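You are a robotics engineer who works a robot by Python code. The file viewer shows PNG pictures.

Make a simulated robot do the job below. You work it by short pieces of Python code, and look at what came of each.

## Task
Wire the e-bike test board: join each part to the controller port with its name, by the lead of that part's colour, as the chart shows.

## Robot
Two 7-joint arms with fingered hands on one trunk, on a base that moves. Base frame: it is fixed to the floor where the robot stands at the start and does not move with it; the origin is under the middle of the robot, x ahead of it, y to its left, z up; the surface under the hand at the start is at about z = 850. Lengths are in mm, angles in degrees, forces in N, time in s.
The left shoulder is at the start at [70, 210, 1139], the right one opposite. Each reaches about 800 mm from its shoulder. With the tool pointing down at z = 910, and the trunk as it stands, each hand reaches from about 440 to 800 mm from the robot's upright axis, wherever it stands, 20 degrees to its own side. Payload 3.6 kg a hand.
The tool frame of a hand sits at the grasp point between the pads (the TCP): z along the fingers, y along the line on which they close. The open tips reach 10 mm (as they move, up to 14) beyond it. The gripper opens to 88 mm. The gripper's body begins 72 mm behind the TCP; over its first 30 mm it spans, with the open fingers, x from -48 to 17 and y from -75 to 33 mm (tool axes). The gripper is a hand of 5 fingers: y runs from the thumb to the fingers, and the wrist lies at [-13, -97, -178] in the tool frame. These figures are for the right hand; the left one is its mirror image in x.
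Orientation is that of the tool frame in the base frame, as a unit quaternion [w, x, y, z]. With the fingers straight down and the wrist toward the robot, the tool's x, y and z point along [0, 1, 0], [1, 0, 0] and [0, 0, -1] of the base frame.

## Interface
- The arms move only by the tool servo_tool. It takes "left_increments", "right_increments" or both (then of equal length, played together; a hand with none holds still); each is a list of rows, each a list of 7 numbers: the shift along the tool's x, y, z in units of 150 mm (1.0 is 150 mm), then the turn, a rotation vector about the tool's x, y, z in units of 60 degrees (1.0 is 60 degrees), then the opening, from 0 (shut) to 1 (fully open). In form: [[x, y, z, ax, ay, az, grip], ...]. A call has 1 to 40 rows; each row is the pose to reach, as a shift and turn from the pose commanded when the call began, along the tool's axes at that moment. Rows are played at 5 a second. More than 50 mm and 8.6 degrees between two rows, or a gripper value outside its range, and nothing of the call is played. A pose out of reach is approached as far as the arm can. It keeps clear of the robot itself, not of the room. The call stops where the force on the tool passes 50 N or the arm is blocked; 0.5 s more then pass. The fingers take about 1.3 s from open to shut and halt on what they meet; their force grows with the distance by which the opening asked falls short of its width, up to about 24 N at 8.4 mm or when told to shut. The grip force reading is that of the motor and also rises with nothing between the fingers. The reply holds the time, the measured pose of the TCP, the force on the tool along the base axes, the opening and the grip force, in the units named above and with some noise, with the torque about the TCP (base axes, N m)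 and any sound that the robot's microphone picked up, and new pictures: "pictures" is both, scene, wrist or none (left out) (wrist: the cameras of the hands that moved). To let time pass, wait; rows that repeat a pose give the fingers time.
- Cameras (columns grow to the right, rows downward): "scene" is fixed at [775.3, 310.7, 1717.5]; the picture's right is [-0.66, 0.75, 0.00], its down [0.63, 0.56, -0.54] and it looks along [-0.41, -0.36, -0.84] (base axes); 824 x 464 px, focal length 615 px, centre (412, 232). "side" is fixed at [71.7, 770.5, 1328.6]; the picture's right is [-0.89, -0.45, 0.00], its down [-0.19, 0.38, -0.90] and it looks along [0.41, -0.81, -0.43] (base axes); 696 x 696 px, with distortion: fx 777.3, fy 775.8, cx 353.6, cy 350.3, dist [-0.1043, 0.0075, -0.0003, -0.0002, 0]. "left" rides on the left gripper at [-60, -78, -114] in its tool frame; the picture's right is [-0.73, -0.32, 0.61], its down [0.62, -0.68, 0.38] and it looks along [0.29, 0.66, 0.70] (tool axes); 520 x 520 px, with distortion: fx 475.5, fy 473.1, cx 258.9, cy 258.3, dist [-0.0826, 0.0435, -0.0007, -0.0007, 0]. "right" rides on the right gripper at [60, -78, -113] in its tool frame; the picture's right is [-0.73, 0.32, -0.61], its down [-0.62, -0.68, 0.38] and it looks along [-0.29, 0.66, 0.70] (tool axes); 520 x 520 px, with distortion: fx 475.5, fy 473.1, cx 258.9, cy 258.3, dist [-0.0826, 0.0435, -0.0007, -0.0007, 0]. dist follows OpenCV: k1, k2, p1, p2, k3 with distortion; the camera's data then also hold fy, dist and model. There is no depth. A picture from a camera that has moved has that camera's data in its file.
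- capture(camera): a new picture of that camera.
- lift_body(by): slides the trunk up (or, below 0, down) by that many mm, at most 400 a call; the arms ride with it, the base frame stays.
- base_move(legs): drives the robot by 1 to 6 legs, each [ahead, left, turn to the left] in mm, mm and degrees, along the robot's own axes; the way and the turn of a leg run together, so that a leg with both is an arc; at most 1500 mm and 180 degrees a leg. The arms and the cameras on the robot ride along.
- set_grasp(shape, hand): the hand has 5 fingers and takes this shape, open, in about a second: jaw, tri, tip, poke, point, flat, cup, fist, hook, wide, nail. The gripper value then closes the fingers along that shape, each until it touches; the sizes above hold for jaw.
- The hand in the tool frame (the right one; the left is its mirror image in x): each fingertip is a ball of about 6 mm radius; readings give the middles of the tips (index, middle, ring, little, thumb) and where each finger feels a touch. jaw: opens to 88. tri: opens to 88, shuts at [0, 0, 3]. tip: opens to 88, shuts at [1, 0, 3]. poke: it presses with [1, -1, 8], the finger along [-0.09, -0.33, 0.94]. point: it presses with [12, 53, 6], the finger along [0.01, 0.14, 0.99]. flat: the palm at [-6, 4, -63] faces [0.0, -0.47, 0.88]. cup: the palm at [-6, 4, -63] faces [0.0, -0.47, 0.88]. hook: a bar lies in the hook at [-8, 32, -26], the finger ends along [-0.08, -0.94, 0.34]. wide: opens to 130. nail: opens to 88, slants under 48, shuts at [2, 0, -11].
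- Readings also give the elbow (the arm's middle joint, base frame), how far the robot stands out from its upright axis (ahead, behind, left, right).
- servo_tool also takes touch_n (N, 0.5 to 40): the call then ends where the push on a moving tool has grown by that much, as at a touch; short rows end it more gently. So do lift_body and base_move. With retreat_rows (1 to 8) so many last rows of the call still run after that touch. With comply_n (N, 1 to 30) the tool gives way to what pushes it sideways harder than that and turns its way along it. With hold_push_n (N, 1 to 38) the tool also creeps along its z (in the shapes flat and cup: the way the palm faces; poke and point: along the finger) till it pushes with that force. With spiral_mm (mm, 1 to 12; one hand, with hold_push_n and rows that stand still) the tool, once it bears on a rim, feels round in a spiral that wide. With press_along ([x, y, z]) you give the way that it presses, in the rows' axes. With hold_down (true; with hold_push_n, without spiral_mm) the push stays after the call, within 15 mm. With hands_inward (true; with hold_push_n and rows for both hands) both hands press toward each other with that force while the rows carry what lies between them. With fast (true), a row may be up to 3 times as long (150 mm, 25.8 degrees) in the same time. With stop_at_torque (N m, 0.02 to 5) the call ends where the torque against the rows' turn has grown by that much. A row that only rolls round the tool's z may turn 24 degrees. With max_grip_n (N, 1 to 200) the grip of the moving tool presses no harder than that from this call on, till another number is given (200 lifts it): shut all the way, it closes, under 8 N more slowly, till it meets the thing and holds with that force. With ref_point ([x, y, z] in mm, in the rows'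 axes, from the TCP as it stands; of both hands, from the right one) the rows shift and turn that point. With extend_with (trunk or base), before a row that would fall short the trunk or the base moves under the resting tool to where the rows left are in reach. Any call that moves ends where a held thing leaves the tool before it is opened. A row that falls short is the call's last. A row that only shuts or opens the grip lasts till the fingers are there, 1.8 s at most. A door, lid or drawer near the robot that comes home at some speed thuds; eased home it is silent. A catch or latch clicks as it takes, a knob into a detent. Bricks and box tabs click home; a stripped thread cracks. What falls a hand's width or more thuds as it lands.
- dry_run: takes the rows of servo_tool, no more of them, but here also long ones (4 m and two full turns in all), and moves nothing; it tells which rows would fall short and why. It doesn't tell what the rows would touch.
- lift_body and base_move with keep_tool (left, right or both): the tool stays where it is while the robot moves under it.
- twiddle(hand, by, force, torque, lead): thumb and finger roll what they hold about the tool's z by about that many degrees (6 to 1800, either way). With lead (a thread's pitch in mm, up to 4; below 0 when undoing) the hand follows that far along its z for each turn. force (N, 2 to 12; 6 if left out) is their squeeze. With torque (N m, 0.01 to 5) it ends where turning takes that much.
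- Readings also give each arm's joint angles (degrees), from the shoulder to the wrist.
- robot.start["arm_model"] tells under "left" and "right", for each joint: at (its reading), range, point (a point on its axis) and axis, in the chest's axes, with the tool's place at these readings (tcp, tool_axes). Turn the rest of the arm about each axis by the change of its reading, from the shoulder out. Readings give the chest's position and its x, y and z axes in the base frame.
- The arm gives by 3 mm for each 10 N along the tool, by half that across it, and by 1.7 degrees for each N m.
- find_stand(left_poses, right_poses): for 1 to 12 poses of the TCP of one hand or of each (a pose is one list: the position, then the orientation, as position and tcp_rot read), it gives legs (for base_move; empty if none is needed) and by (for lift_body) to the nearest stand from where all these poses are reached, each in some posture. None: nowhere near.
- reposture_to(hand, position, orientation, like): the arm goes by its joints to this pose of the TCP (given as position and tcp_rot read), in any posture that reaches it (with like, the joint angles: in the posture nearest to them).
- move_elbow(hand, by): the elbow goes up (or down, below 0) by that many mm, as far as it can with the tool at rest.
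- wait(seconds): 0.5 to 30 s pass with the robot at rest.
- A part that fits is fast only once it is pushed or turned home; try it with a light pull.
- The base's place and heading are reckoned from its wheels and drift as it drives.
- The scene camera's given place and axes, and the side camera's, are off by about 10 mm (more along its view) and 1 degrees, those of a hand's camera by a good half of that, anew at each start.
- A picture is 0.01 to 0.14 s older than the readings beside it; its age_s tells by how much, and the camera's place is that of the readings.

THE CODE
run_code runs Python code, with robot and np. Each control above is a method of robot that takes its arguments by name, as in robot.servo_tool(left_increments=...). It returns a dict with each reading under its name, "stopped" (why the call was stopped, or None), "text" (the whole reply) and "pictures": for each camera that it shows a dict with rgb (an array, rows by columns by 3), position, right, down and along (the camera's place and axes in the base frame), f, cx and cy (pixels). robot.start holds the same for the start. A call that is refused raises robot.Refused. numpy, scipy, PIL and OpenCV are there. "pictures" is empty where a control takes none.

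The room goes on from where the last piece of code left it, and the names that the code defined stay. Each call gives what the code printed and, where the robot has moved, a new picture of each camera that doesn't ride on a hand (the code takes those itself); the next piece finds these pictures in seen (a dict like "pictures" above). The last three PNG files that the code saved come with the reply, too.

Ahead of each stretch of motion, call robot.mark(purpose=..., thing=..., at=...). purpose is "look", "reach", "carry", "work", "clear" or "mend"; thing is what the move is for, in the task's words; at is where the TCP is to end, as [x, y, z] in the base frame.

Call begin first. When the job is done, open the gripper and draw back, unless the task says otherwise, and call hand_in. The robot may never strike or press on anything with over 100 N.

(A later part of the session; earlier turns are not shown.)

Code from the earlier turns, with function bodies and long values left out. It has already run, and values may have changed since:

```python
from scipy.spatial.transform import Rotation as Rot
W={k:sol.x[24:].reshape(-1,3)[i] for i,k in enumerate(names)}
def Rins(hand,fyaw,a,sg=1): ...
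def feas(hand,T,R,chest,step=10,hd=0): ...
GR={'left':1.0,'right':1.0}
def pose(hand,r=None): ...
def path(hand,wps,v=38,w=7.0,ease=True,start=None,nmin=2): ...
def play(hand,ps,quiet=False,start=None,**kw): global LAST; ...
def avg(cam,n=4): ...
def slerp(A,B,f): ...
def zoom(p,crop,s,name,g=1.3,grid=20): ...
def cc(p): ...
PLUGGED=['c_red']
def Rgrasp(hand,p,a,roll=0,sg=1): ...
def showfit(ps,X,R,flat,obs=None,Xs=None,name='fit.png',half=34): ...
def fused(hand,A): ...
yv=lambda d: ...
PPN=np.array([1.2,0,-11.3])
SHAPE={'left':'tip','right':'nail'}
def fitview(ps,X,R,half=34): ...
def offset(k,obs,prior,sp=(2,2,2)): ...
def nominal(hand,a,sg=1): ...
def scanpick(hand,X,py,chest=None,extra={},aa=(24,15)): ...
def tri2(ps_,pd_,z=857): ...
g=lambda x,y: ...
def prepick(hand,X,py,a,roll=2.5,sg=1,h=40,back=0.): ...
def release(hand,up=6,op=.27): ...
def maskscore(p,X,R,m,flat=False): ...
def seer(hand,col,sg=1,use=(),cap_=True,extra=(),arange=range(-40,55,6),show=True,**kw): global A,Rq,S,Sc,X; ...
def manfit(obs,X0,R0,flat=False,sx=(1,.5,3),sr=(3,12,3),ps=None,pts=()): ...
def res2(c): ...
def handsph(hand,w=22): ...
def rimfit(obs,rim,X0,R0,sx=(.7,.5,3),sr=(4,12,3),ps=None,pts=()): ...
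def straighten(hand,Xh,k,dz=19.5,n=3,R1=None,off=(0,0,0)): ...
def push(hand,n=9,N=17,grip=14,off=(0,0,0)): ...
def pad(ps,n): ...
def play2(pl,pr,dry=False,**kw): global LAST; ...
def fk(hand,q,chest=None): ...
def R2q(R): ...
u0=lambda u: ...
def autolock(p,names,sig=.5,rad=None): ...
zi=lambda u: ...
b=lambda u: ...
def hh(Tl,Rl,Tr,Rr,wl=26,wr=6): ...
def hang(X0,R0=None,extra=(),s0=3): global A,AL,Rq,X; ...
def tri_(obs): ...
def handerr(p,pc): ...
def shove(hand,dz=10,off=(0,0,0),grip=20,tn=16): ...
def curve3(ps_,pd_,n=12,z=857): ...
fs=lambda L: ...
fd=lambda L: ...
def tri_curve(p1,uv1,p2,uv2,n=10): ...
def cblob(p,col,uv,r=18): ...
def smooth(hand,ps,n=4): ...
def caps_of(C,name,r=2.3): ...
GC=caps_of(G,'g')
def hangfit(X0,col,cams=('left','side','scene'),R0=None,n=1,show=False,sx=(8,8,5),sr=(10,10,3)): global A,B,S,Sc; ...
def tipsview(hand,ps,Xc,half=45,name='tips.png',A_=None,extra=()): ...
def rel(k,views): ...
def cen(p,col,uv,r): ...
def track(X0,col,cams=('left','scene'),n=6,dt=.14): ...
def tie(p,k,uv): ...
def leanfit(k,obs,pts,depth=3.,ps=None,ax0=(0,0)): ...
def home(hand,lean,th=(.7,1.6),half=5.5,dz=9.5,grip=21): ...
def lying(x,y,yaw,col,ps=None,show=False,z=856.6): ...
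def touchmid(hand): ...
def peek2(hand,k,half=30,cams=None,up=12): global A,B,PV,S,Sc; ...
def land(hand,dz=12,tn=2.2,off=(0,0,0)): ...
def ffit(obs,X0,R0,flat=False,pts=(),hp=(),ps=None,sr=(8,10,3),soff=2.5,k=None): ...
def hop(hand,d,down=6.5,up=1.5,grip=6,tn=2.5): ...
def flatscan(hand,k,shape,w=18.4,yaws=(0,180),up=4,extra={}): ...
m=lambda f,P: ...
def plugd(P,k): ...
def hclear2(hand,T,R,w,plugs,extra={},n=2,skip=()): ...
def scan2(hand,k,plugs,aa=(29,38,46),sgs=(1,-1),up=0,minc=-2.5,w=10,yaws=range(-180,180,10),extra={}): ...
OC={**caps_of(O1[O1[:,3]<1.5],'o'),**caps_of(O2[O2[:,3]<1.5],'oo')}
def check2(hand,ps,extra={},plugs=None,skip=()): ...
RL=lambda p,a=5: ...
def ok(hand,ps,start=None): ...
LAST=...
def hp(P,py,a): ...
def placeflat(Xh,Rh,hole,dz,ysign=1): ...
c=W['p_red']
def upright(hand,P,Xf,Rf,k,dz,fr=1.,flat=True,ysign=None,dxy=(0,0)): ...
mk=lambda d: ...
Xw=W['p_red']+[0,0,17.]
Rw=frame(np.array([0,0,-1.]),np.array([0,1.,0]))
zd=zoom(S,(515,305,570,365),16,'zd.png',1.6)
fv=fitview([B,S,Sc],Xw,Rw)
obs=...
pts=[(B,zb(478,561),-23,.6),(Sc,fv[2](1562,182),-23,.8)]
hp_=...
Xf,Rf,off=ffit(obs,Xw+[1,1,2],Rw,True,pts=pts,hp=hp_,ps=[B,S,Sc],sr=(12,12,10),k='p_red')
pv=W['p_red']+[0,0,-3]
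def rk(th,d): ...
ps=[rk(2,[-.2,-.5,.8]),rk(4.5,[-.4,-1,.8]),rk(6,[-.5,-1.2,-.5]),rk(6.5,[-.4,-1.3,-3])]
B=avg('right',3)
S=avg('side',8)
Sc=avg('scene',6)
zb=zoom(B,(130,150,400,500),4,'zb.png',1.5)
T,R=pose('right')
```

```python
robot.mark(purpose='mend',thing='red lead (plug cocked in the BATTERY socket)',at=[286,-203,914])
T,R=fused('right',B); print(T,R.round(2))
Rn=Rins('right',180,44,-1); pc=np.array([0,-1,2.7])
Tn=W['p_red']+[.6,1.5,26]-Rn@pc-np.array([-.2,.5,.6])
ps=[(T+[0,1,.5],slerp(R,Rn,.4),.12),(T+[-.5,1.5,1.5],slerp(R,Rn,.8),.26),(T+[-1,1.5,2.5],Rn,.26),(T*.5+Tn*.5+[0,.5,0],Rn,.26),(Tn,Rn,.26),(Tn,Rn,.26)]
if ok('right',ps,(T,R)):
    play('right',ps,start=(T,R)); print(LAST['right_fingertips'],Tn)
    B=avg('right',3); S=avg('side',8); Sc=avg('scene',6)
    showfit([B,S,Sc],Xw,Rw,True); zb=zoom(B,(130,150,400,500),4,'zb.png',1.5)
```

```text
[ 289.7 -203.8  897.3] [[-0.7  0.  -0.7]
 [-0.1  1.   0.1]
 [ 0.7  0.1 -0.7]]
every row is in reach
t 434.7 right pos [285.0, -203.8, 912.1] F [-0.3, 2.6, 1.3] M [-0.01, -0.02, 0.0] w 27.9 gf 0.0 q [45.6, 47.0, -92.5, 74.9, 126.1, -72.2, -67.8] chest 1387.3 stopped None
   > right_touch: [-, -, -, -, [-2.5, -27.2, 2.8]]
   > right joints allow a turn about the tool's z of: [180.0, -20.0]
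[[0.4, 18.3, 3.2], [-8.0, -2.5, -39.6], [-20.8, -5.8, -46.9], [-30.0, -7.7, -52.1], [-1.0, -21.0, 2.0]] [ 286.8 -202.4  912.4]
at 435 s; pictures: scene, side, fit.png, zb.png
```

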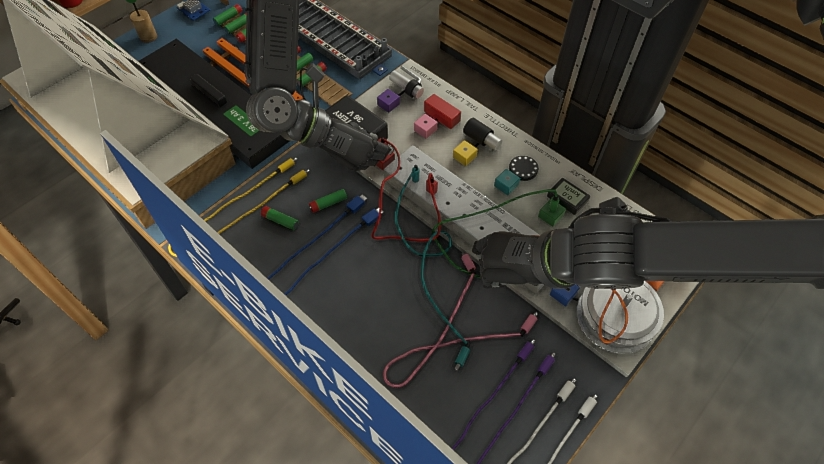

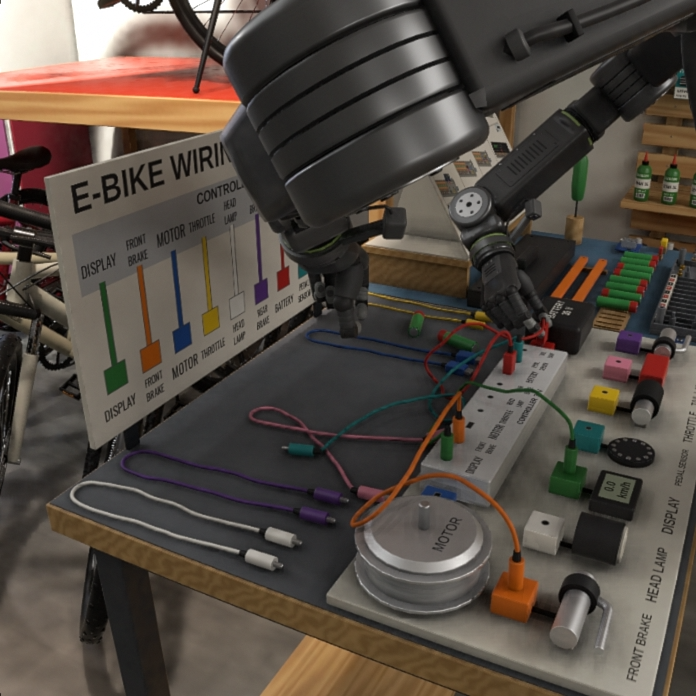

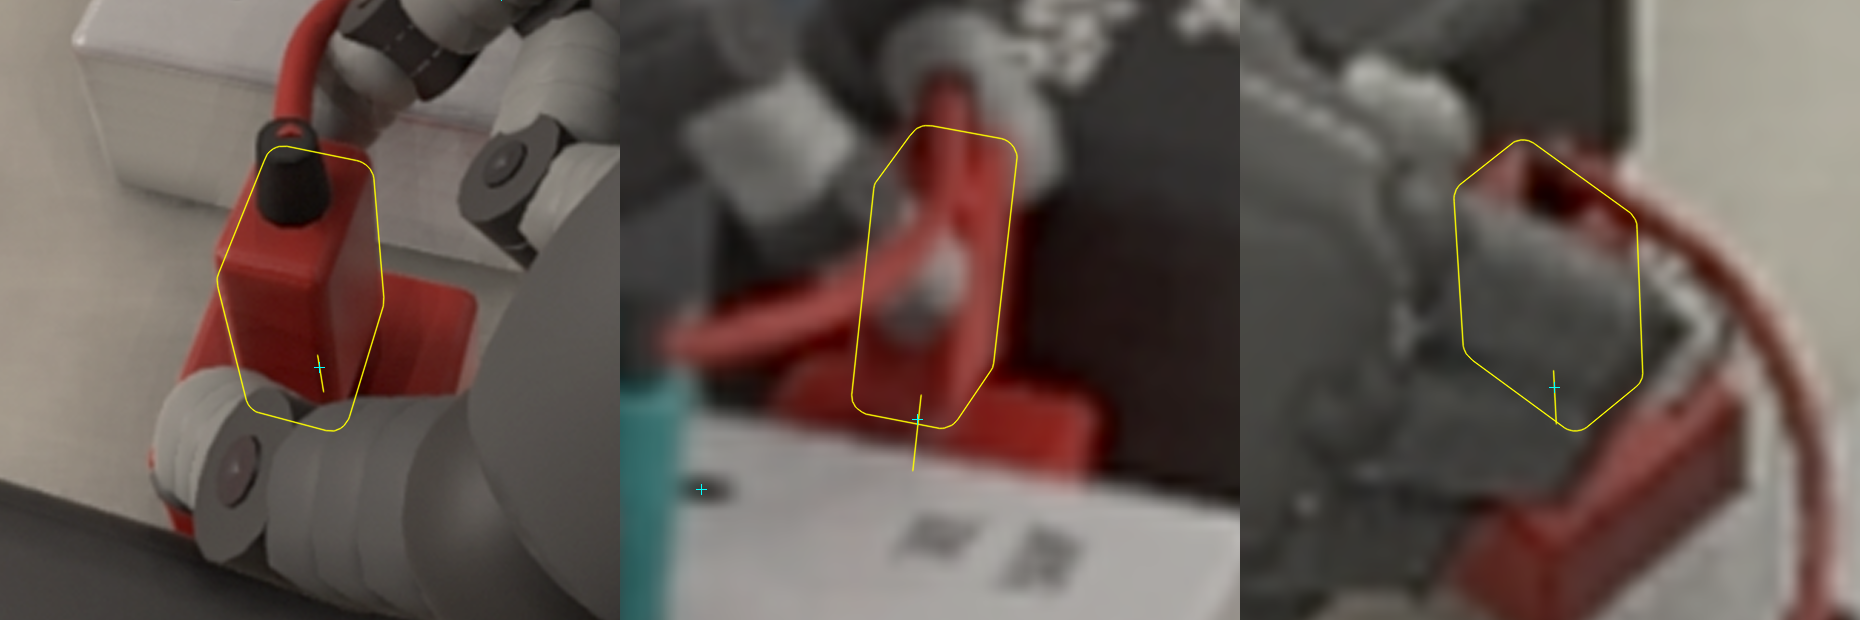

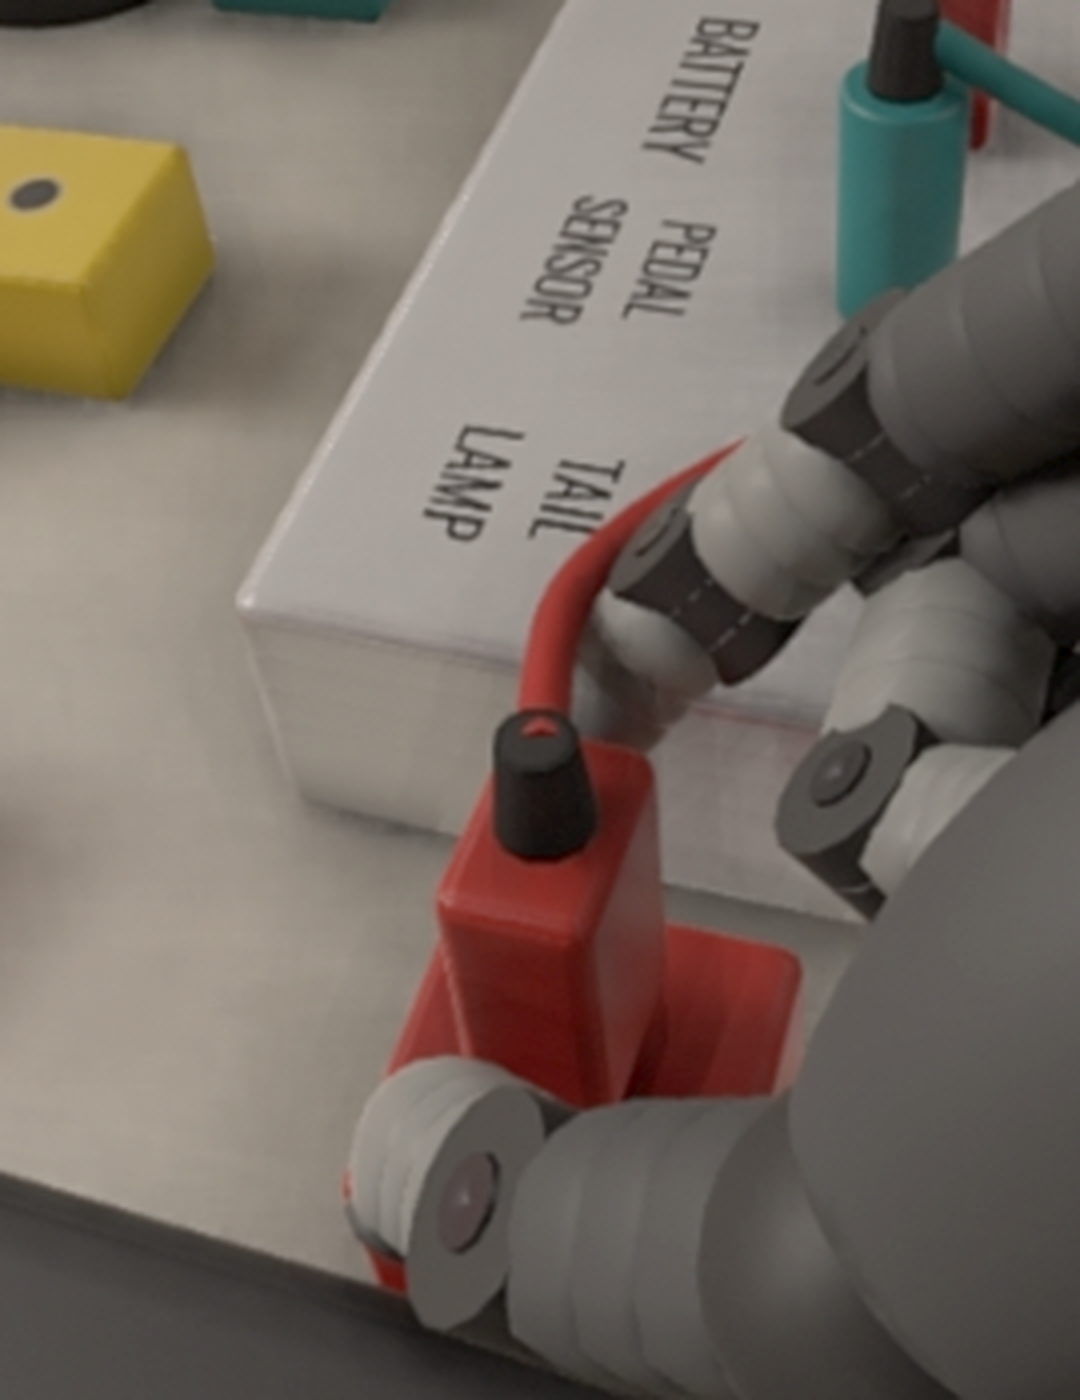

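```python
fv=fitview([B,S,Sc],Xw,Rw)
obs=[(B,'b',m(zb,[(488,790),(465,838),(446,875),(438,900),(446,950),(457,1005),(468,1050),(615,745),(645,760),(656,810),(662,890),(666,975),(648,1030),(628,1090)])),
     (S,'b',[fv[1](*p) for p in[(1020,240),(1006,330),(990,375)]]),(Sc,'b',[fv[2](*p) for p in[(1466,170),(1500,140)]])]
pts=[(B,zb(534,740),-23,.6),(Sc,fv[2](1545,160),-23,1.2)]
hp_=[(B,zb(35,195),W['p_yellow'],1.),(B,zb(792,968),c+[14.3,14.3,-.5],1.)]
Xf,Rf,off=ffit(obs,Xw+[0,1,2],Rw,True,pts=pts,hp=hp_,ps=[B,S,Sc],sr=(12,12,10),k='p_red'); print((Rf*57.3).round(1))
T,R=fused('right',B); tp=T+off+np.array(LAST['right_fingertips'])[[0,4]]@R.T; print('tips in plug frame',(tp-Xf)@Rf,tp-W['p_red'])
```

```text
ffit [-0.8 -0.2  0.2  3.8 -0.9 -0.7 -0.5  0.3  1.3] res [-1.4 -0.4  0.7 -0.  -0.6 -0.5 -1.1  0.2 -1.1 -0.3 -0.3  0.4 -0.  -0.5  1.3  0.6  1.1  1.2  1.3  0.3  0.4  1.  -1.3  2.3  0.7  0.7 -1.3] axis [ 0.  -0.1 -1. ]
   ball-hole [-0.5 -0.7 -3.9] centre [-0.8  0.8 19.2]
[[-57.3  -0.6   0.9]
 [ -0.7  57.2  -3.8]
 [ -0.8  -3.8 -57.2]]
tips in plug frame [[  1.3  17.9  -8.3]
 [  0.4 -21.3  -5.1]] [[ -2.4  19.2  26.3]
 [ -1.1 -20.1  25.7]]
at 435 s; pictures: fit.png
```

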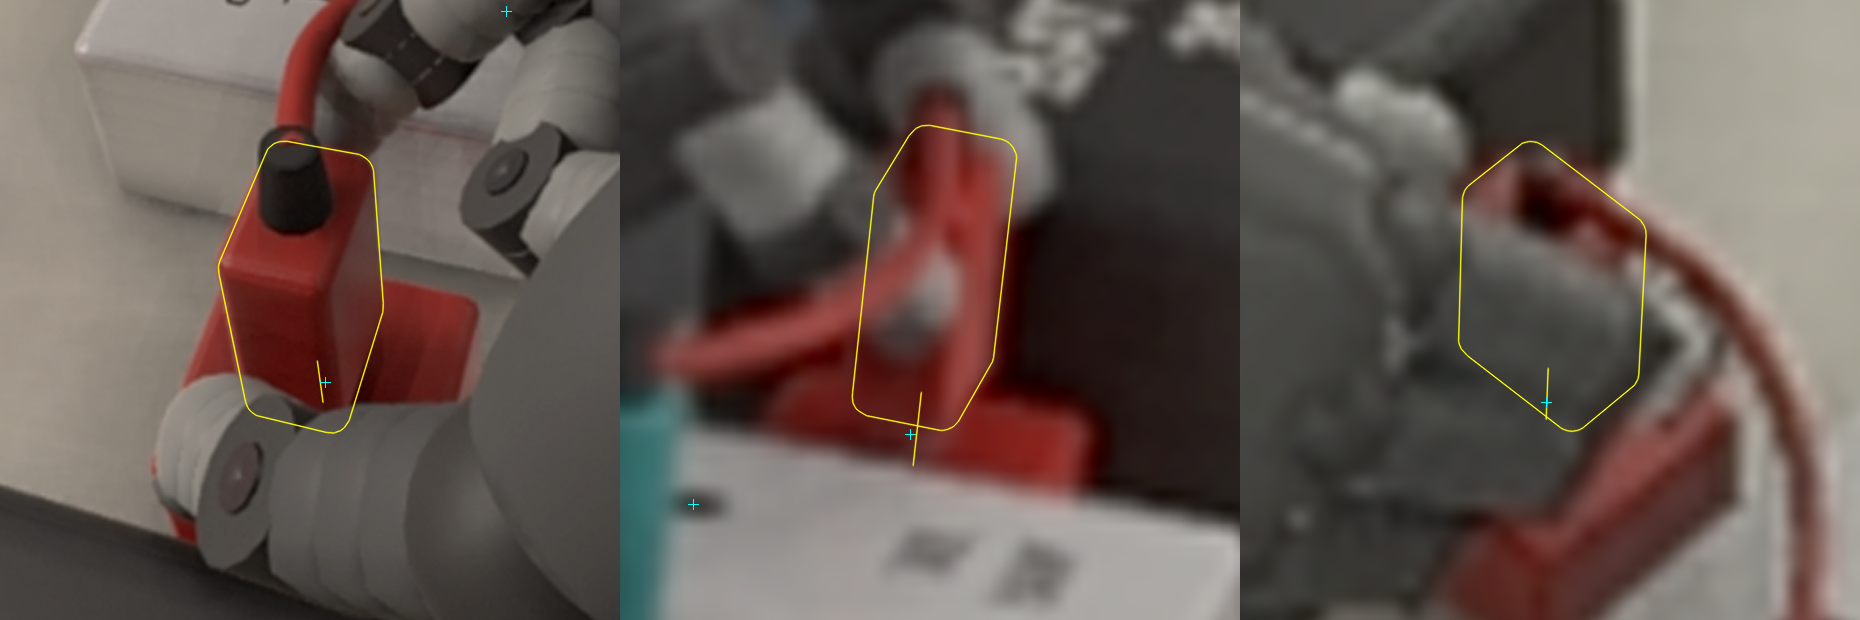

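```python
T,R=pose('right'); T1=T+[1.6,-.5,.5]
play('right',[(T1,R,.15),(T1,R,0),(T1,R,0)],max_grip_n=14,quiet=True); print(LAST['right_fingertips'],LAST['right_force'],touchmid('right'))
F=np.array(LAST['right_force'])
if np.abs(F).max()<4:
    T,R=pose('right')
    play('right',[(T+np.array([1.4,-1.8,-12])*f,R,0) for f in(.15,.45,.75,1)],max_grip_n=21,touch_n=18); print('moved',(pose('right')[0]-T).round(1),LAST['right_fingertips'])
```

```text
[[4.2, 12.1, 3.4], [-6.3, -2.7, -45.5], [-21.2, -6.0, -51.3], [-30.0, -5.2, -55.8], [1.0, -12.0, 2.2]] [0.9, -2.2, 0.1] [[ 3.9  8.6  4.1]
 [-0.3 -9.5  3. ]]
t 437.4 right pos [289.7, -204.6, 904.1] F [-2.3, 2.8, 16.0] M [0.04, 0.07, 0.0] w 8.8 gf 21.5 q [44.8, 45.1, -91.9, 70.8, 126.5, -73.7, -69.8] chest 1386.6 stopped None
   > right_touch: [[0.9, 8.8, 4.3], -, -, -, [1.8, -8.8, 3.8]]
   > right joints allow a turn about the tool's z of: [180.0, -10.0]
   > heard: snap
moved [ 2.2  2.1 -7.2] [[1.2, 12.3, 3.6], [-6.9, -2.4, -49.3], [-21.2, -3.4, -55.7], [-30.9, -4.0, -59.7], [1.3, -11.9, 3.2]]
at 437 s; pictures: scene, side
```

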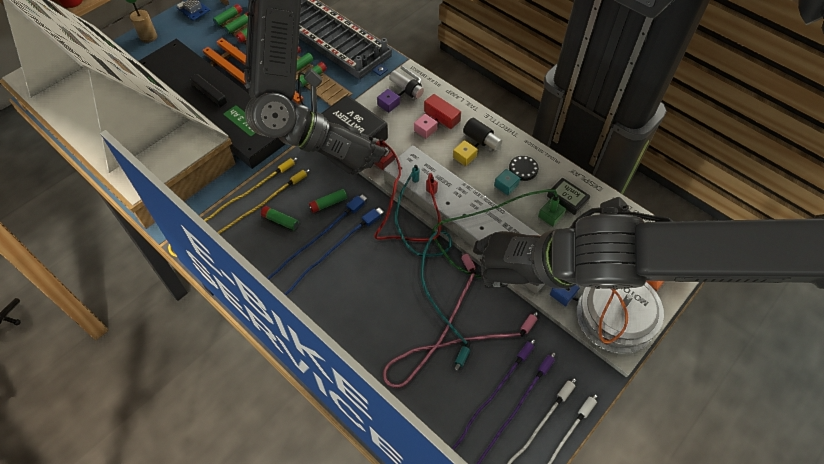

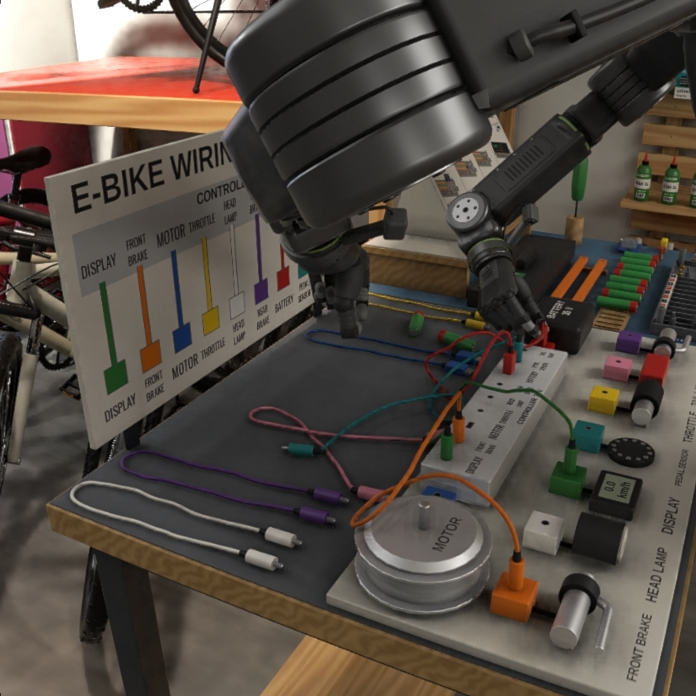

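```python
PLUGGED.append('p_red'); robot.mark(purpose='clear',thing='red lead',at=[335,-235,975])
T,R=pose('right'); Tr_=T+[-1,2,4.5]
ps=[(T+[-.6,1,3],R,0),(Tr_,R,.12),(Tr_,R,.2),(Tr_+[5,0,3],R,.2),(Tr_+[14,-1,9],R,.2),(Tr_+[26,-8,24],R,.22),(Tr_+[38,-20,48],R,.25),(Tr_+[45,-30,66],R,.28),(Tr_+[47,-33,72],R,.3)]
if ok('right',ps):
    play('right',ps)
    B=avg('right',3); A=avg('left',3); S=avg('side',6); Sc=avg('scene',6)
    zs=zoom(Sc,(320,120,520,340),5,'zs.png',1.5); za=zoom(A,(0,0,520,520),2,'za.png',1.6); zb=zoom(B,(0,0,520,520),2,'zb.png',1.6)
```

```text
every row is in reach
t 440.5 right pos [333.7, -237.7, 975.9] F [0.8, -0.7, 0.3] M [0.01, -0.01, 0.01] w 27.1 gf 0.2 q [58.9, 50.4, -99.3, 74.6, 133.4, -79.3, -67.9] chest 1386.2 stopped None
   > right joints allow a turn about the tool's z of: [160.0, -10.0]
at 441 s; pictures: scene, side, zs.png, za.png, zb.png
```

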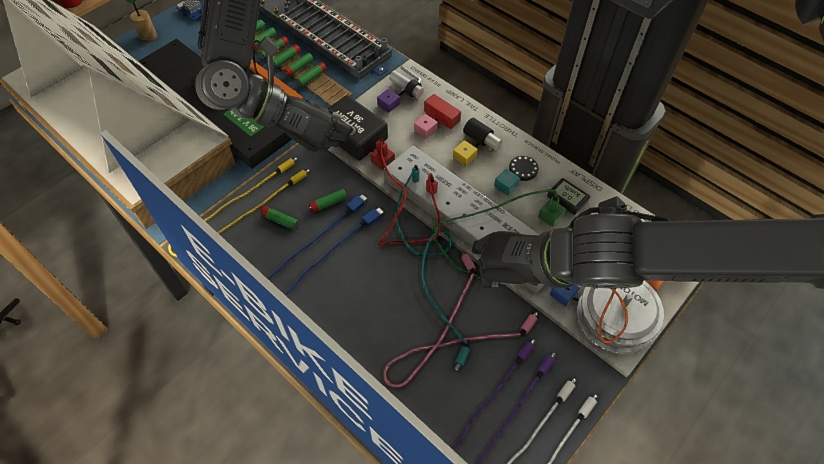

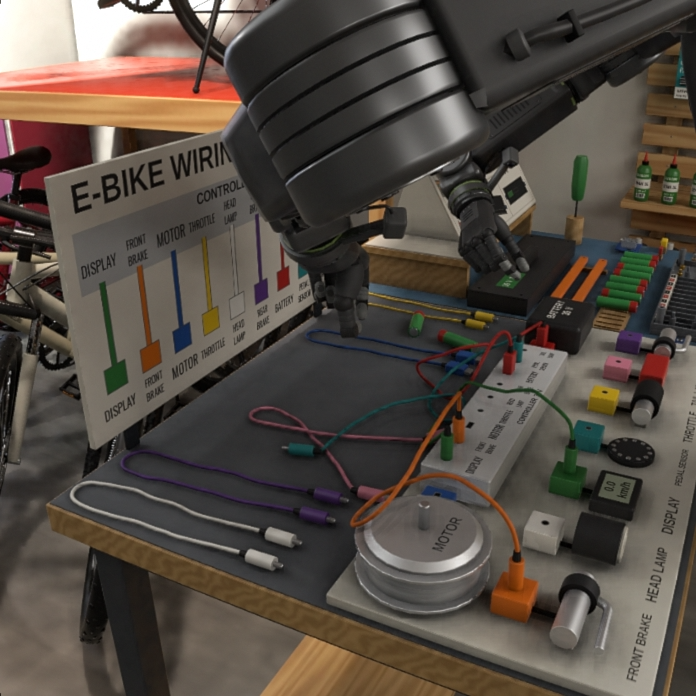

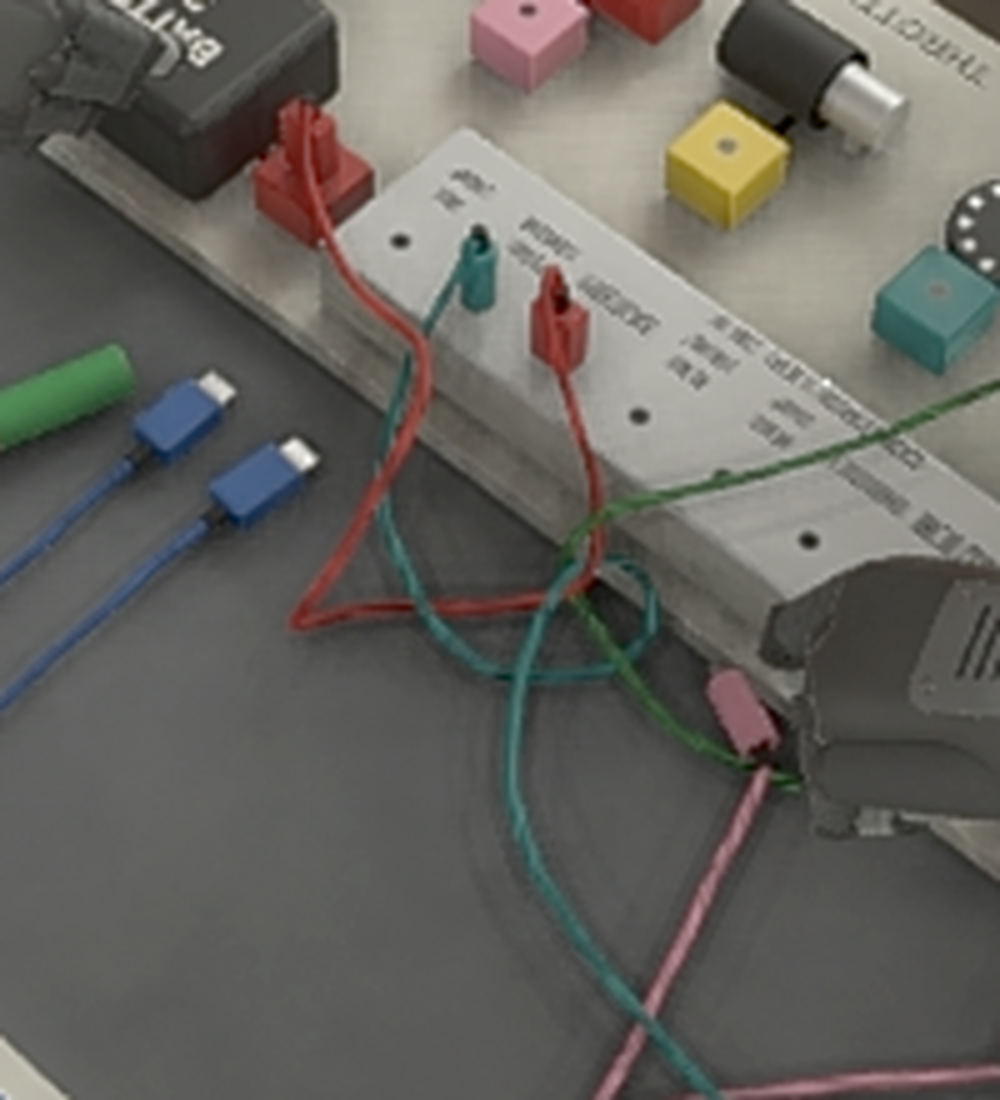

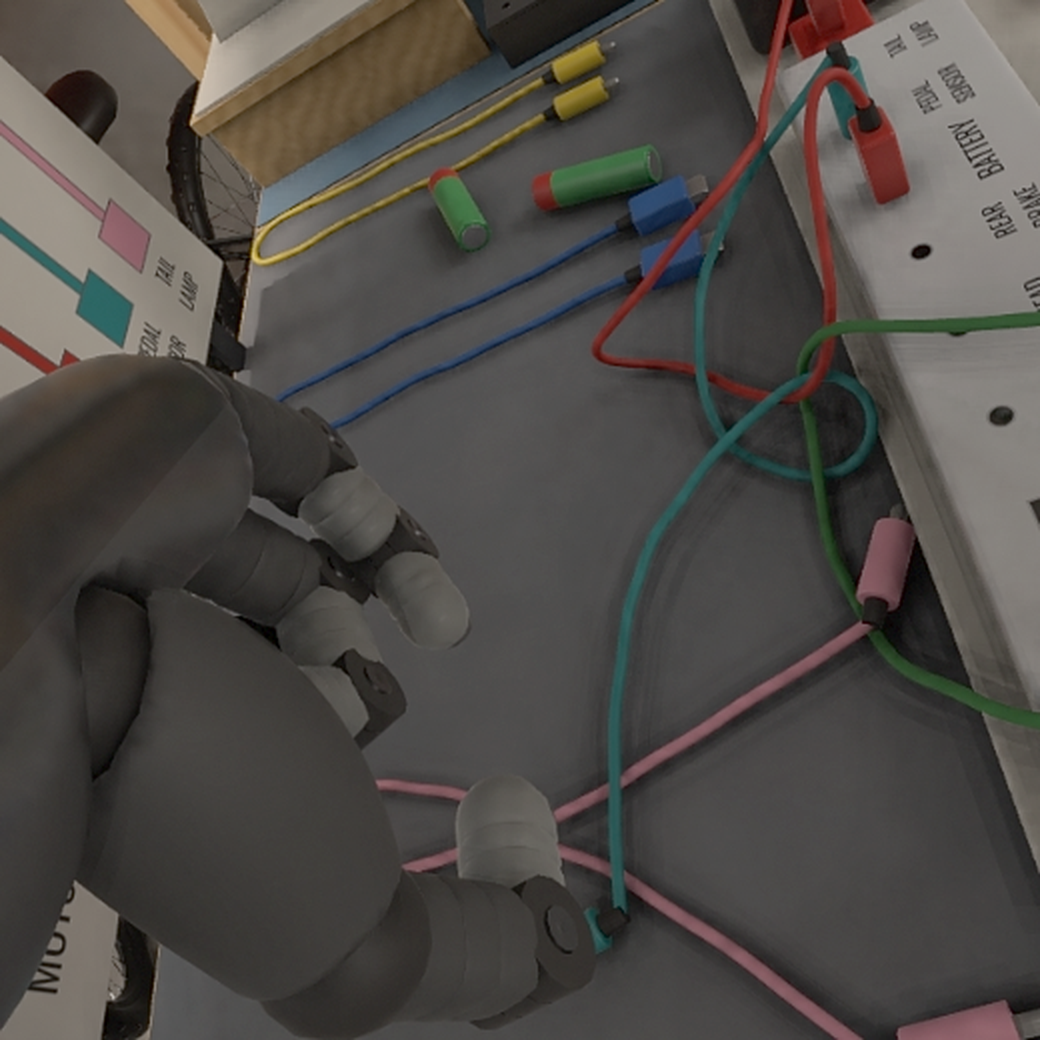

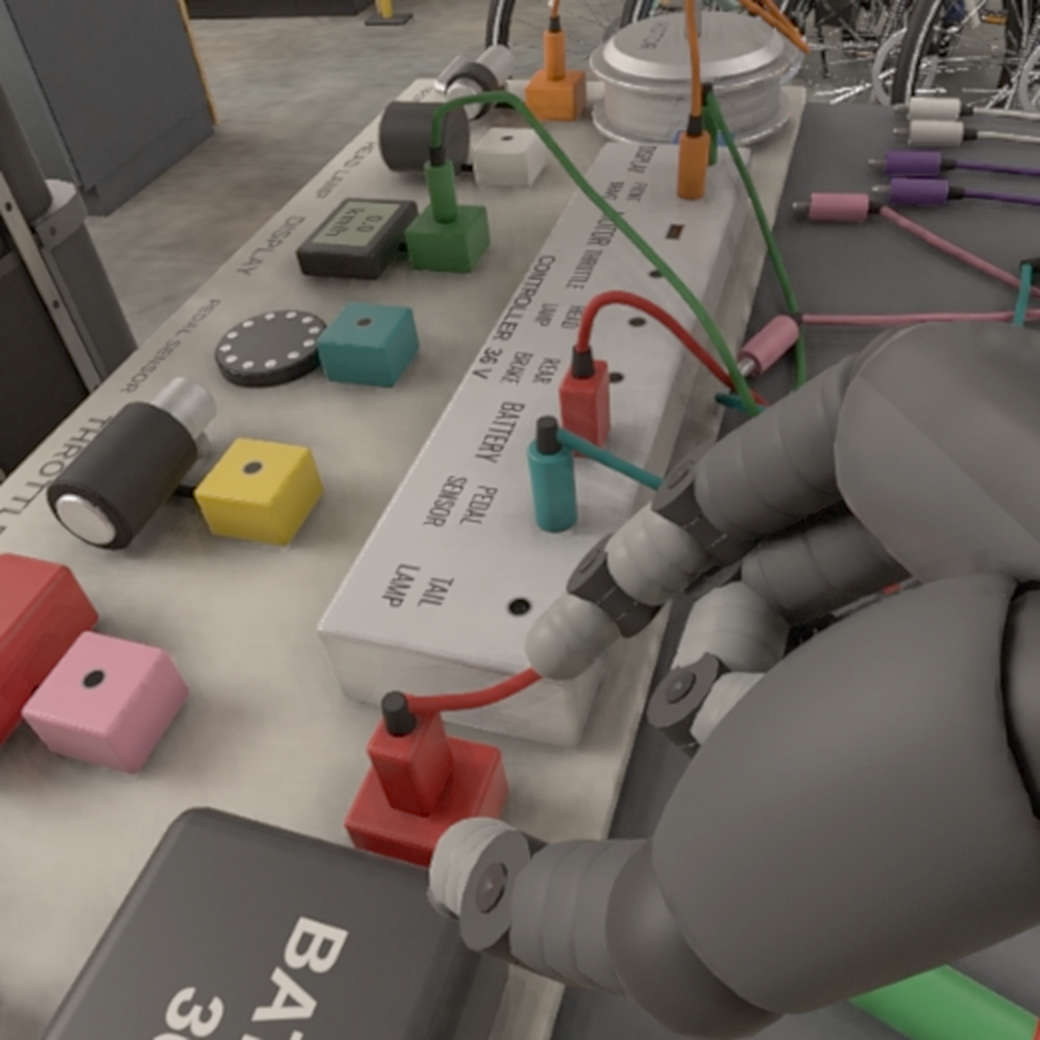

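```python
pk=tri_([(A,za(886,560)),(B,zb(770,342)),(Sc,zs(741,710))]); bt=tri_([(A,za(870,622)),(B,zb(803,319)),(Sc,zs(766,765))]); print(pk,bt)
P1=tri_curve(Sc,m(zs,[(765,770),(720,865),(680,950),(640,1030),(605,1100)]),B,m(zb,[(803,319),(900,318),(1020,315),(1039,314)]),6); print(P1)
G2=tri_curve(A,m(za,[(808,420),(820,490),(832,550),(862,610),(905,665),(960,698),(1035,718)]),B,m(zb,[(802,385),(798,320),(785,270),(760,200),(735,140),(712,100)]),10); print(G2)
T2=tri_curve(A,m(za,[(805,382),(730,440),(670,510),(635,590),(618,690),(615,790),(618,900)]),Sc,m(zs,[(575,570),(535,630),(515,720),(515,810),(550,900),(620,990),(715,1090)]),10); print(T2)
R2=tri_curve(Sc,m(zs,[(305,110),(312,200),(345,275),(410,330),(425,380),(385,480),(330,570),(297,625)]),A,m(za,[(790,0),(772,70),(760,140),(720,195),(660,265),(600,345)]),12); print(R2)
X2,y2=lying(359,177,186,'pink',[S,B]); print(X2,y2)
SHAPE['right']='nail'; ch=LAST['chest position']
for Xq,yy in((X2,y2),((385,60),170),((385,60),185),((385,60),200)):
    print(Xq,yy); scanpick('right',Xq,yy,aa=(29,38))
scan2('right','c_pink',PLUGGED,aa=(29,38),minc=0,up=1,extra=caps_of(R2[R2[:,3]<1.5],'r2_'))
scan2('right','p_pink',PLUGGED+['c_pink'],aa=(29,38),minc=0,up=1)
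SHAPE['right']='tip'
```

```text
[341.2  41.7 860. ] [352.2  61.  860.7]
[[352.9  61.2 860.4   2.4]
 [375.8  68.6 857.9   0.1]
 [399.7  76.  856.3   0. ]
 [423.3  83.2 855.2   0. ]
 [446.5  89.9 854.3   0. ]
 [460.8  97.1 848.2  13.4]]
[[347.2  15.2 909.1   0. ]
 [350.4  21.5 894.4   0. ]
 [353.5  28.1 878.6   0. ]
 [357.2  29.9 852.5   0. ]
 [354.7  47.3 853.1   0. ]
 [350.1  66.3 861.    0. ]
 [344.8  81.8 865.7   0. ]
 [336.1  96.4 877.8   0.1]
 [327.3 108.1 891.    0.1]
 [319.  117.5 902.5   0.1]]
[[346.8 -27.5 874.5   0.1]
 [368.8 -23.3 869.    0.1]
 [388.9 -10.9 870.2   0.2]
 [407.6   3.6 869.4   0. ]
 [422.7  21.1 864.7   0. ]
 [433.2  41.7 860.7   0. ]
 [439.2  65.3 862.6   0. ]
 [443.2  87.4 862.2   0.1]
 [445.9 108.6 862.3   0.1]
 [448.1 124.8 862.9   7.7]]
[[ 293.2 -201.4  912.2   17.1]
 [ 299.8 -190.2  911.8    0.2]
 [ 310.4 -175.8  905.     0.2]
 [ 319.5 -156.9  903.2    0.1]
 [ 325.5 -134.1  908.1    0.1]
 [ 331.6 -111.7  913.4    0.2]
 [ 346.2  -94.3  916.     0.1]
 [ 362.2  -88.2  910.7    0.1]
 [ 378.1  -82.7  905.5    0.1]
 [ 393.   -81.1  896.8    0.1]
 [ 407.4  -80.   887.7    0.2]
 [ 419.7  -81.4  876.8    4.7]]
autofit [ 0.4 -0.9  0.   1.   0.1  0. ] n [15, 16] medres 0.36 X [358.9 177.9 856.2] axis [-1.  -0.1 -0. ] tip [335.  175.8 856.2]
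[358.9 177.9 856.2] -174.9864718692001
[358.9 177.9 856.2] -174.9864718692001
right sg 1 a 29 -99 [(19.4, 'board'), (23.4, 'motor'), (41.0, 'ctl')]
right sg 1 a 38 -99 [(19.4, 'board'), (23.9, 'motor'), (41.2, 'ctl')]
right sg -1 a 29 -99 [(14.0, 'ctl'), (21.3, 'board'), (25.1, 'motor')]
right sg -1 a 38 -99 [(20.4, 'ctl'), (21.4, 'board'), (26.0, 'motor')]
(385, 60) 170
right sg 1 a 29 30 [(45.3, 'board'), (62.2, 'ctl'), (88.3, 'in_c_orange')]
right sg 1 a 38 21 [(45.4, 'board'), (62.3, 'ctl'), (88.4, 'in_c_orange')]
right sg -1 a 29 -99 [(35.7, 'ctl'), (37.4, 'board'), (65.9, 'in_c_orange')]
right sg -1 a 38 -99 [(41.8, 'board'), (41.9, 'ctl'), (71.8, 'in_c_orange')]
(385, 60) 185
right sg 1 a 29 17 [(45.4, 'board'), (62.3, 'ctl'), (80.4, 'in_c_orange')]
right sg 1 a 38 -99 [(45.5, 'board'), (62.5, 'ctl'), (81.3, 'in_c_orange')]
right sg -1 a 29 -99 [(40.1, 'ctl'), (40.9, 'board'), (67.4, 'in_c_orange')]
right sg -1 a 38 -99 [(46.3, 'board'), (46.3, 'ctl'), (72.8, 'in_c_orange')]
(385, 60) 200
right sg 1 a 29 -99 [(37.7, 'board'), (54.5, 'ctl'), (71.7, 'in_c_orange')]
right sg 1 a 38 -99 [(38.1, 'board'), (54.9, 'ctl'), (73.9, 'in_c_orange')]
right sg -1 a 29 -99 [(38.3, 'board'), (45.6, 'ctl'), (70.1, 'cord_c_green')]
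right sg -1 a 38 -99 [(39.1, 'board'), (51.8, 'ctl'), (73.2, 'in_c_orange')]
right c_pink sg 1 a 29 70:m29 c0 batt/75 | 80:m22 c2 r2_1/13 | 90:m14 c1 p_red/11
right c_pink sg 1 a 38 -90:m3 c1 r2_2/3 | 40:m32 c0 r2_0/14 | 50:m36 c1 r2_1/14 | 60:m37 c2 r2_1/14 | 70:m29 c2 r2_1/13 | 80:m22 c2 r2_1/13 | 90:m21 c2 r2_2/14 | 100:m14 c1 r2_2/14 | 110:m8 c1 r2_2/14 | 120:m4 c0 r2_2/15 | 140:m1 c2 r2_3/15
right p_pink sg 1 a 29 -50:m16 c15 tail/15 | -40:m21 c16 tail/15 | -30:m22 c18 tail/17 | -20:m24 c19 tail/17 | -10:m26 c21 tail/9 | 0:m27 c19 tail/9 | 10:m28 c18 tail/9 | 20:m30 c2 rb/75 | 40:m30 c5 rb/75 | 50:m30 c15 tail/7 | 60:m30 c15 tail/7 | 70:m30 c15 tail/6 | 140:m2 c2 p_red/68
right p_pink sg 1 a 38 -60:m5 c15 tail/15 | -50:m19 c16 tail/15 | -40:m21 c17 tail/15 | -30:m20 c20 tail/15 | -20:m21 c22 tail/17 | -10:m21 c24 tail/17 | 0:m22 c23 tail/9 | 10:m23 c22 tail/7 | 20:m25 c20 rb/75 | 30:m26 c18 tail/7 | 40:m28 c18 tail/6 | 50:m30 c17 tail/6 | 60:m32 c16 tail/5 | 70:m33 c16 tail/5 | 80:m28 c4 batt/75 | 90:m24 c2 batt/75 | 100:m20 c2 batt/75 | 110:m17 c2 batt/75 | 120:m14 c2 batt/75 | 130:m10 c2 batt/75 | 140:m8 c13 batt/75 | 150:m5 c16 p_red/68 | 160:m3 c10 c_pink/74
right p_pink sg -1 a 29 70:m27 c2 rb/65 | 80:m33 c4 p_purple/48 | 90:m33 c4 p_purple/64 | 100:m33 c7 board/51 | 110:m33 c7 board/51 | 120:m33 c1 batt/48
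right p_pink sg -1 a 38 -100:m2 c5 c_teal/69 | 50:m23 c1 tail/55 | 60:m24 c6 tail/57 | 70:m27 c11 p_purple/48 | 80:m29 c11 p_purple/48 | 90:m30 c13 p_purple/48 | 100:m32 c13 board/51 | 110:m34 c10 batt/48 | 120:m35 c1 batt/48 | 170:m27 c4 batt/65
at 441 s; pictures: none, as the robot has not moved
```

```python
SHAPE['right']='nail'
scan2('right','c_pink',PLUGGED,aa=(29,38),sgs=(1,),minc=-4,up=1,yaws=range(-60,100,10))
scan2('left','c_pink',PLUGGED,aa=(29,38,46),minc=-2,up=1)
scan2('left','p_pink',PLUGGED,aa=(29,38,46),minc=0,up=1)
scanpick('left',X2,y2,aa=(29,38,46))
SHAPE['right']='tip'
```

```text
right c_pink sg 1 a 29 -20:m23 c-4 c_teal/7 | -10:m23 c-2 c_teal/27 | 0:m25 c-0 c_teal/27 | 10:m27 c2 p_red/17 | 20:m29 c-2 p_red/18 | 70:m29 c0 batt/75 | 80:m22 c2 p_red/60 | 90:m14 c1 p_red/11
right c_pink sg 1 a 38 -10:m20 c-1 c_teal/27 | 0:m21 c-1 c_teal/27 | 10:m23 c1 c_teal/27 | 20:m26 c1 p_red/18 | 30:m29 c1 p_red/19 | 40:m32 c4 p_red/19 | 50:m36 c8 ctl/0 | 60:m37 c8 ctl/0 | 70:m29 c8 ctl/0 | 80:m22 c8 ctl/0 | 90:m21 c7 p_red/11
left c_pink sg 1 a 29 -100:m17 c-1 c_teal/60 | -80:m32 c-2 c_red/61 | -70:m36 c-1 c_red/62 | 10:m23 c-1 c_teal/15 | 20:m14 c4 c_teal/15 | 30:m10 c3 p_red/9 | 40:m0 c-2 p_red/10
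left c_pink sg 1 a 38 -100:m19 c-0 c_teal/60 | -90:m27 c2 c_teal/60 | -80:m31 c6 c_teal/60 | -70:m35 c8 ctl/0 | -60:m38 c3 c_red/23 | -50:m39 c-2 c_teal/18 | 10:m26 c-2 c_teal/15 | 20:m19 c4 c_teal/15 | 30:m12 c6 p_red/10 | 40:m3 c2 p_red/10
left c_pink sg 1 a 46 -100:m18 c3 c_teal/60 | -90:m25 c5 c_teal/60 | -80:m29 c8 ctl/0 | -70:m33 c8 ctl/0 | -60:m36 c6 c_teal/19 | -50:m38 c1 c_teal/19 | 20:m22 c3 c_teal/15 | 30:m13 c8 ctl/0 | 40:m5 c7 p_red/10
left c_pink sg -1 a 46 -130:m39 c1 c_teal/19 | -120:m40 c1 ctl/55 | 170:m9 c-1 c_teal/15
left p_pink sg 1 a 29 -70:m30 c6 ctl/79 | -60:m30 c5 p_teal/79 | -50:m30 c5 p_teal/79 | -40:m30 c7 thr/75 | -30:m30 c1 thr/75 | -20:m10 c16 thr/75
left p_pink sg 1 a 38 -120:m6 c6 c_teal/74 | -90:m25 c7 c_red/79 | -80:m28 c12 ctl/75 | -70:m31 c16 tail/5 | -60:m33 c16 tail/5 | -50:m33 c17 tail/6 | -40:m33 c18 tail/6 | -30:m32 c18 tail/7 | -20:m25 c20 tail/7 | -10:m3 c22 tail/7
left p_pink sg 1 a 46 -120:m6 c13 c_teal/75 | -90:m23 c12 c_red/78 | -80:m26 c16 tail/3 | -70:m29 c17 tail/3 | -60:m31 c17 tail/3 | -50:m32 c18 tail/5 | -40:m32 c19 tail/6 | -30:m31 c20 tail/6 | -20:m29 c22 tail/7 | -10:m20 c24 tail/7 | 0:m3 c26 tail/7
left p_pink sg -1 a 29 -120:m33 c1 ctl/48 | -110:m33 c7 board/51 | -100:m33 c7 board/51 | -90:m10 c5 p_yellow/64
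left p_pink sg -1 a 38 -160:m26 c3 ctl/64 | -120:m35 c3 ctl/48 | -110:m34 c11 ctl/48 | -100:m32 c13 board/51 | -90:m10 c13 p_yellow/48
left p_pink sg -1 a 46 -180:m18 c5 batt/48 | -170:m23 c12 ctl/59 | -160:m27 c11 ctl/64 | -150:m30 c4 ctl/49 | -130:m34 c2 ctl/49 | -120:m33 c8 ctl/49 | -110:m33 c15 ctl/49 | -100:m29 c14 tail/15 | -90:m10 c14 tail/15
left sg 1 a 29 27 [(20.8, 'board'), (26.0, 'motor'), (39.6, 'ctl')]
left sg 1 a 38 17 [(20.9, 'board'), (26.6, 'motor'), (39.6, 'ctl')]
left sg 1 a 46 4 [(21.0, 'board'), (27.0, 'motor'), (39.7, 'ctl')]
left sg -1 a 29 0 [(11.3, 'motor'), (20.2, 'board'), (23.8, 'ctl')]
left sg -1 a 38 -1 [(13.5, 'motor'), (21.4, 'board'), (30.0, 'ctl')]
left sg -1 a 46 -6 [(16.8, 'motor'), (21.2, 'board'), (35.8, 'ctl')]
at 441 s; pictures: none, as the robot has not moved
```

```python
robot.mark(purpose='reach',thing='pink lead (cord behind the plug at the board edge)',at=[373,68,846])
LAST=robot.set_grasp(shape='nail',hand='right'); SHAPE['right']='nail'; GR['right']=1.
ex={**caps_of(T2[:9],'t2'),**caps_of(G2[3:],'g2_'),**caps_of(R2[1:11],'r2_'),**OC,**GC}
Pc=np.array([374,68,857.]); Rg=Rgrasp('right',yv(195),12,0,1); Tg=Pc-Rg@PPN
print(feas('right',Tg,Rg,ch,15)[0],hclear2('right',Tg,Rg,18,PLUGGED,ex,5,('mat',)),hh(*pose('left'),Tg+[0,0,30],Rg))
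ps=path('right',[((375,-60,975),slerp(pose('right')[1],Rg,.6),.3),(Tg+[0,-5,70],Rg,.2),(Tg+[0,0,30],Rg,.2)],v=36,w=7)
check2('right',ps,ex); print(min(hh(*pose('left'),p,R) for p,R,g in ps))
if ok('right',ps):
    play('right',ps)
    B=avg('right',3); A=avg('left',3); S=avg('side',4); tipsview('right',[B,A,S],Pc+[-8,0,6],half=50,A_=B,extra=[Pc+[0,0,1]]); print(LAST['right_fingertips'])
```

```text
28.118304636623662 [(14.9, 'g2_2', 0), (15.4, 'g2_0', 12), (15.4, 'g2_1', 12), (15.5, 'g2_3', 5), (19.6, 't26', 55)] 45.0
right 12 margin [10, 16, 19, 20, 25, 29, 31, 30, 34, 35, 31, 30]
  clear [((22.5, 'g2_3', 3), 11), ((29.5, 'g2_3', 3), 10), ((39.8, 'g10', 13), 8), ((41.3, 'g10', 15), 9)]
41.4
every row is in reach
t 445.5 right pos [376.2, 66.5, 876.6] F [0.5, 0.3, 0.2] M [-0.01, 0.0, 0.0] w 17.6 gf 0.0 q [54.9, 8.8, -102.7, 63.1, 109.1, -45.5, -63.8] chest 1386.3 stopped None
   > right joints allow a turn about the tool's z of: [20.0, -40.0]
[[1.6, 15.7, -9.9], [-7.8, -2.7, -38.8], [-20.8, -5.7, -46.9], [-30.5, -7.3, -52.3], [2.1, -16.4, -11.8]]
at 445 s; pictures: scene, side, tips.png
```

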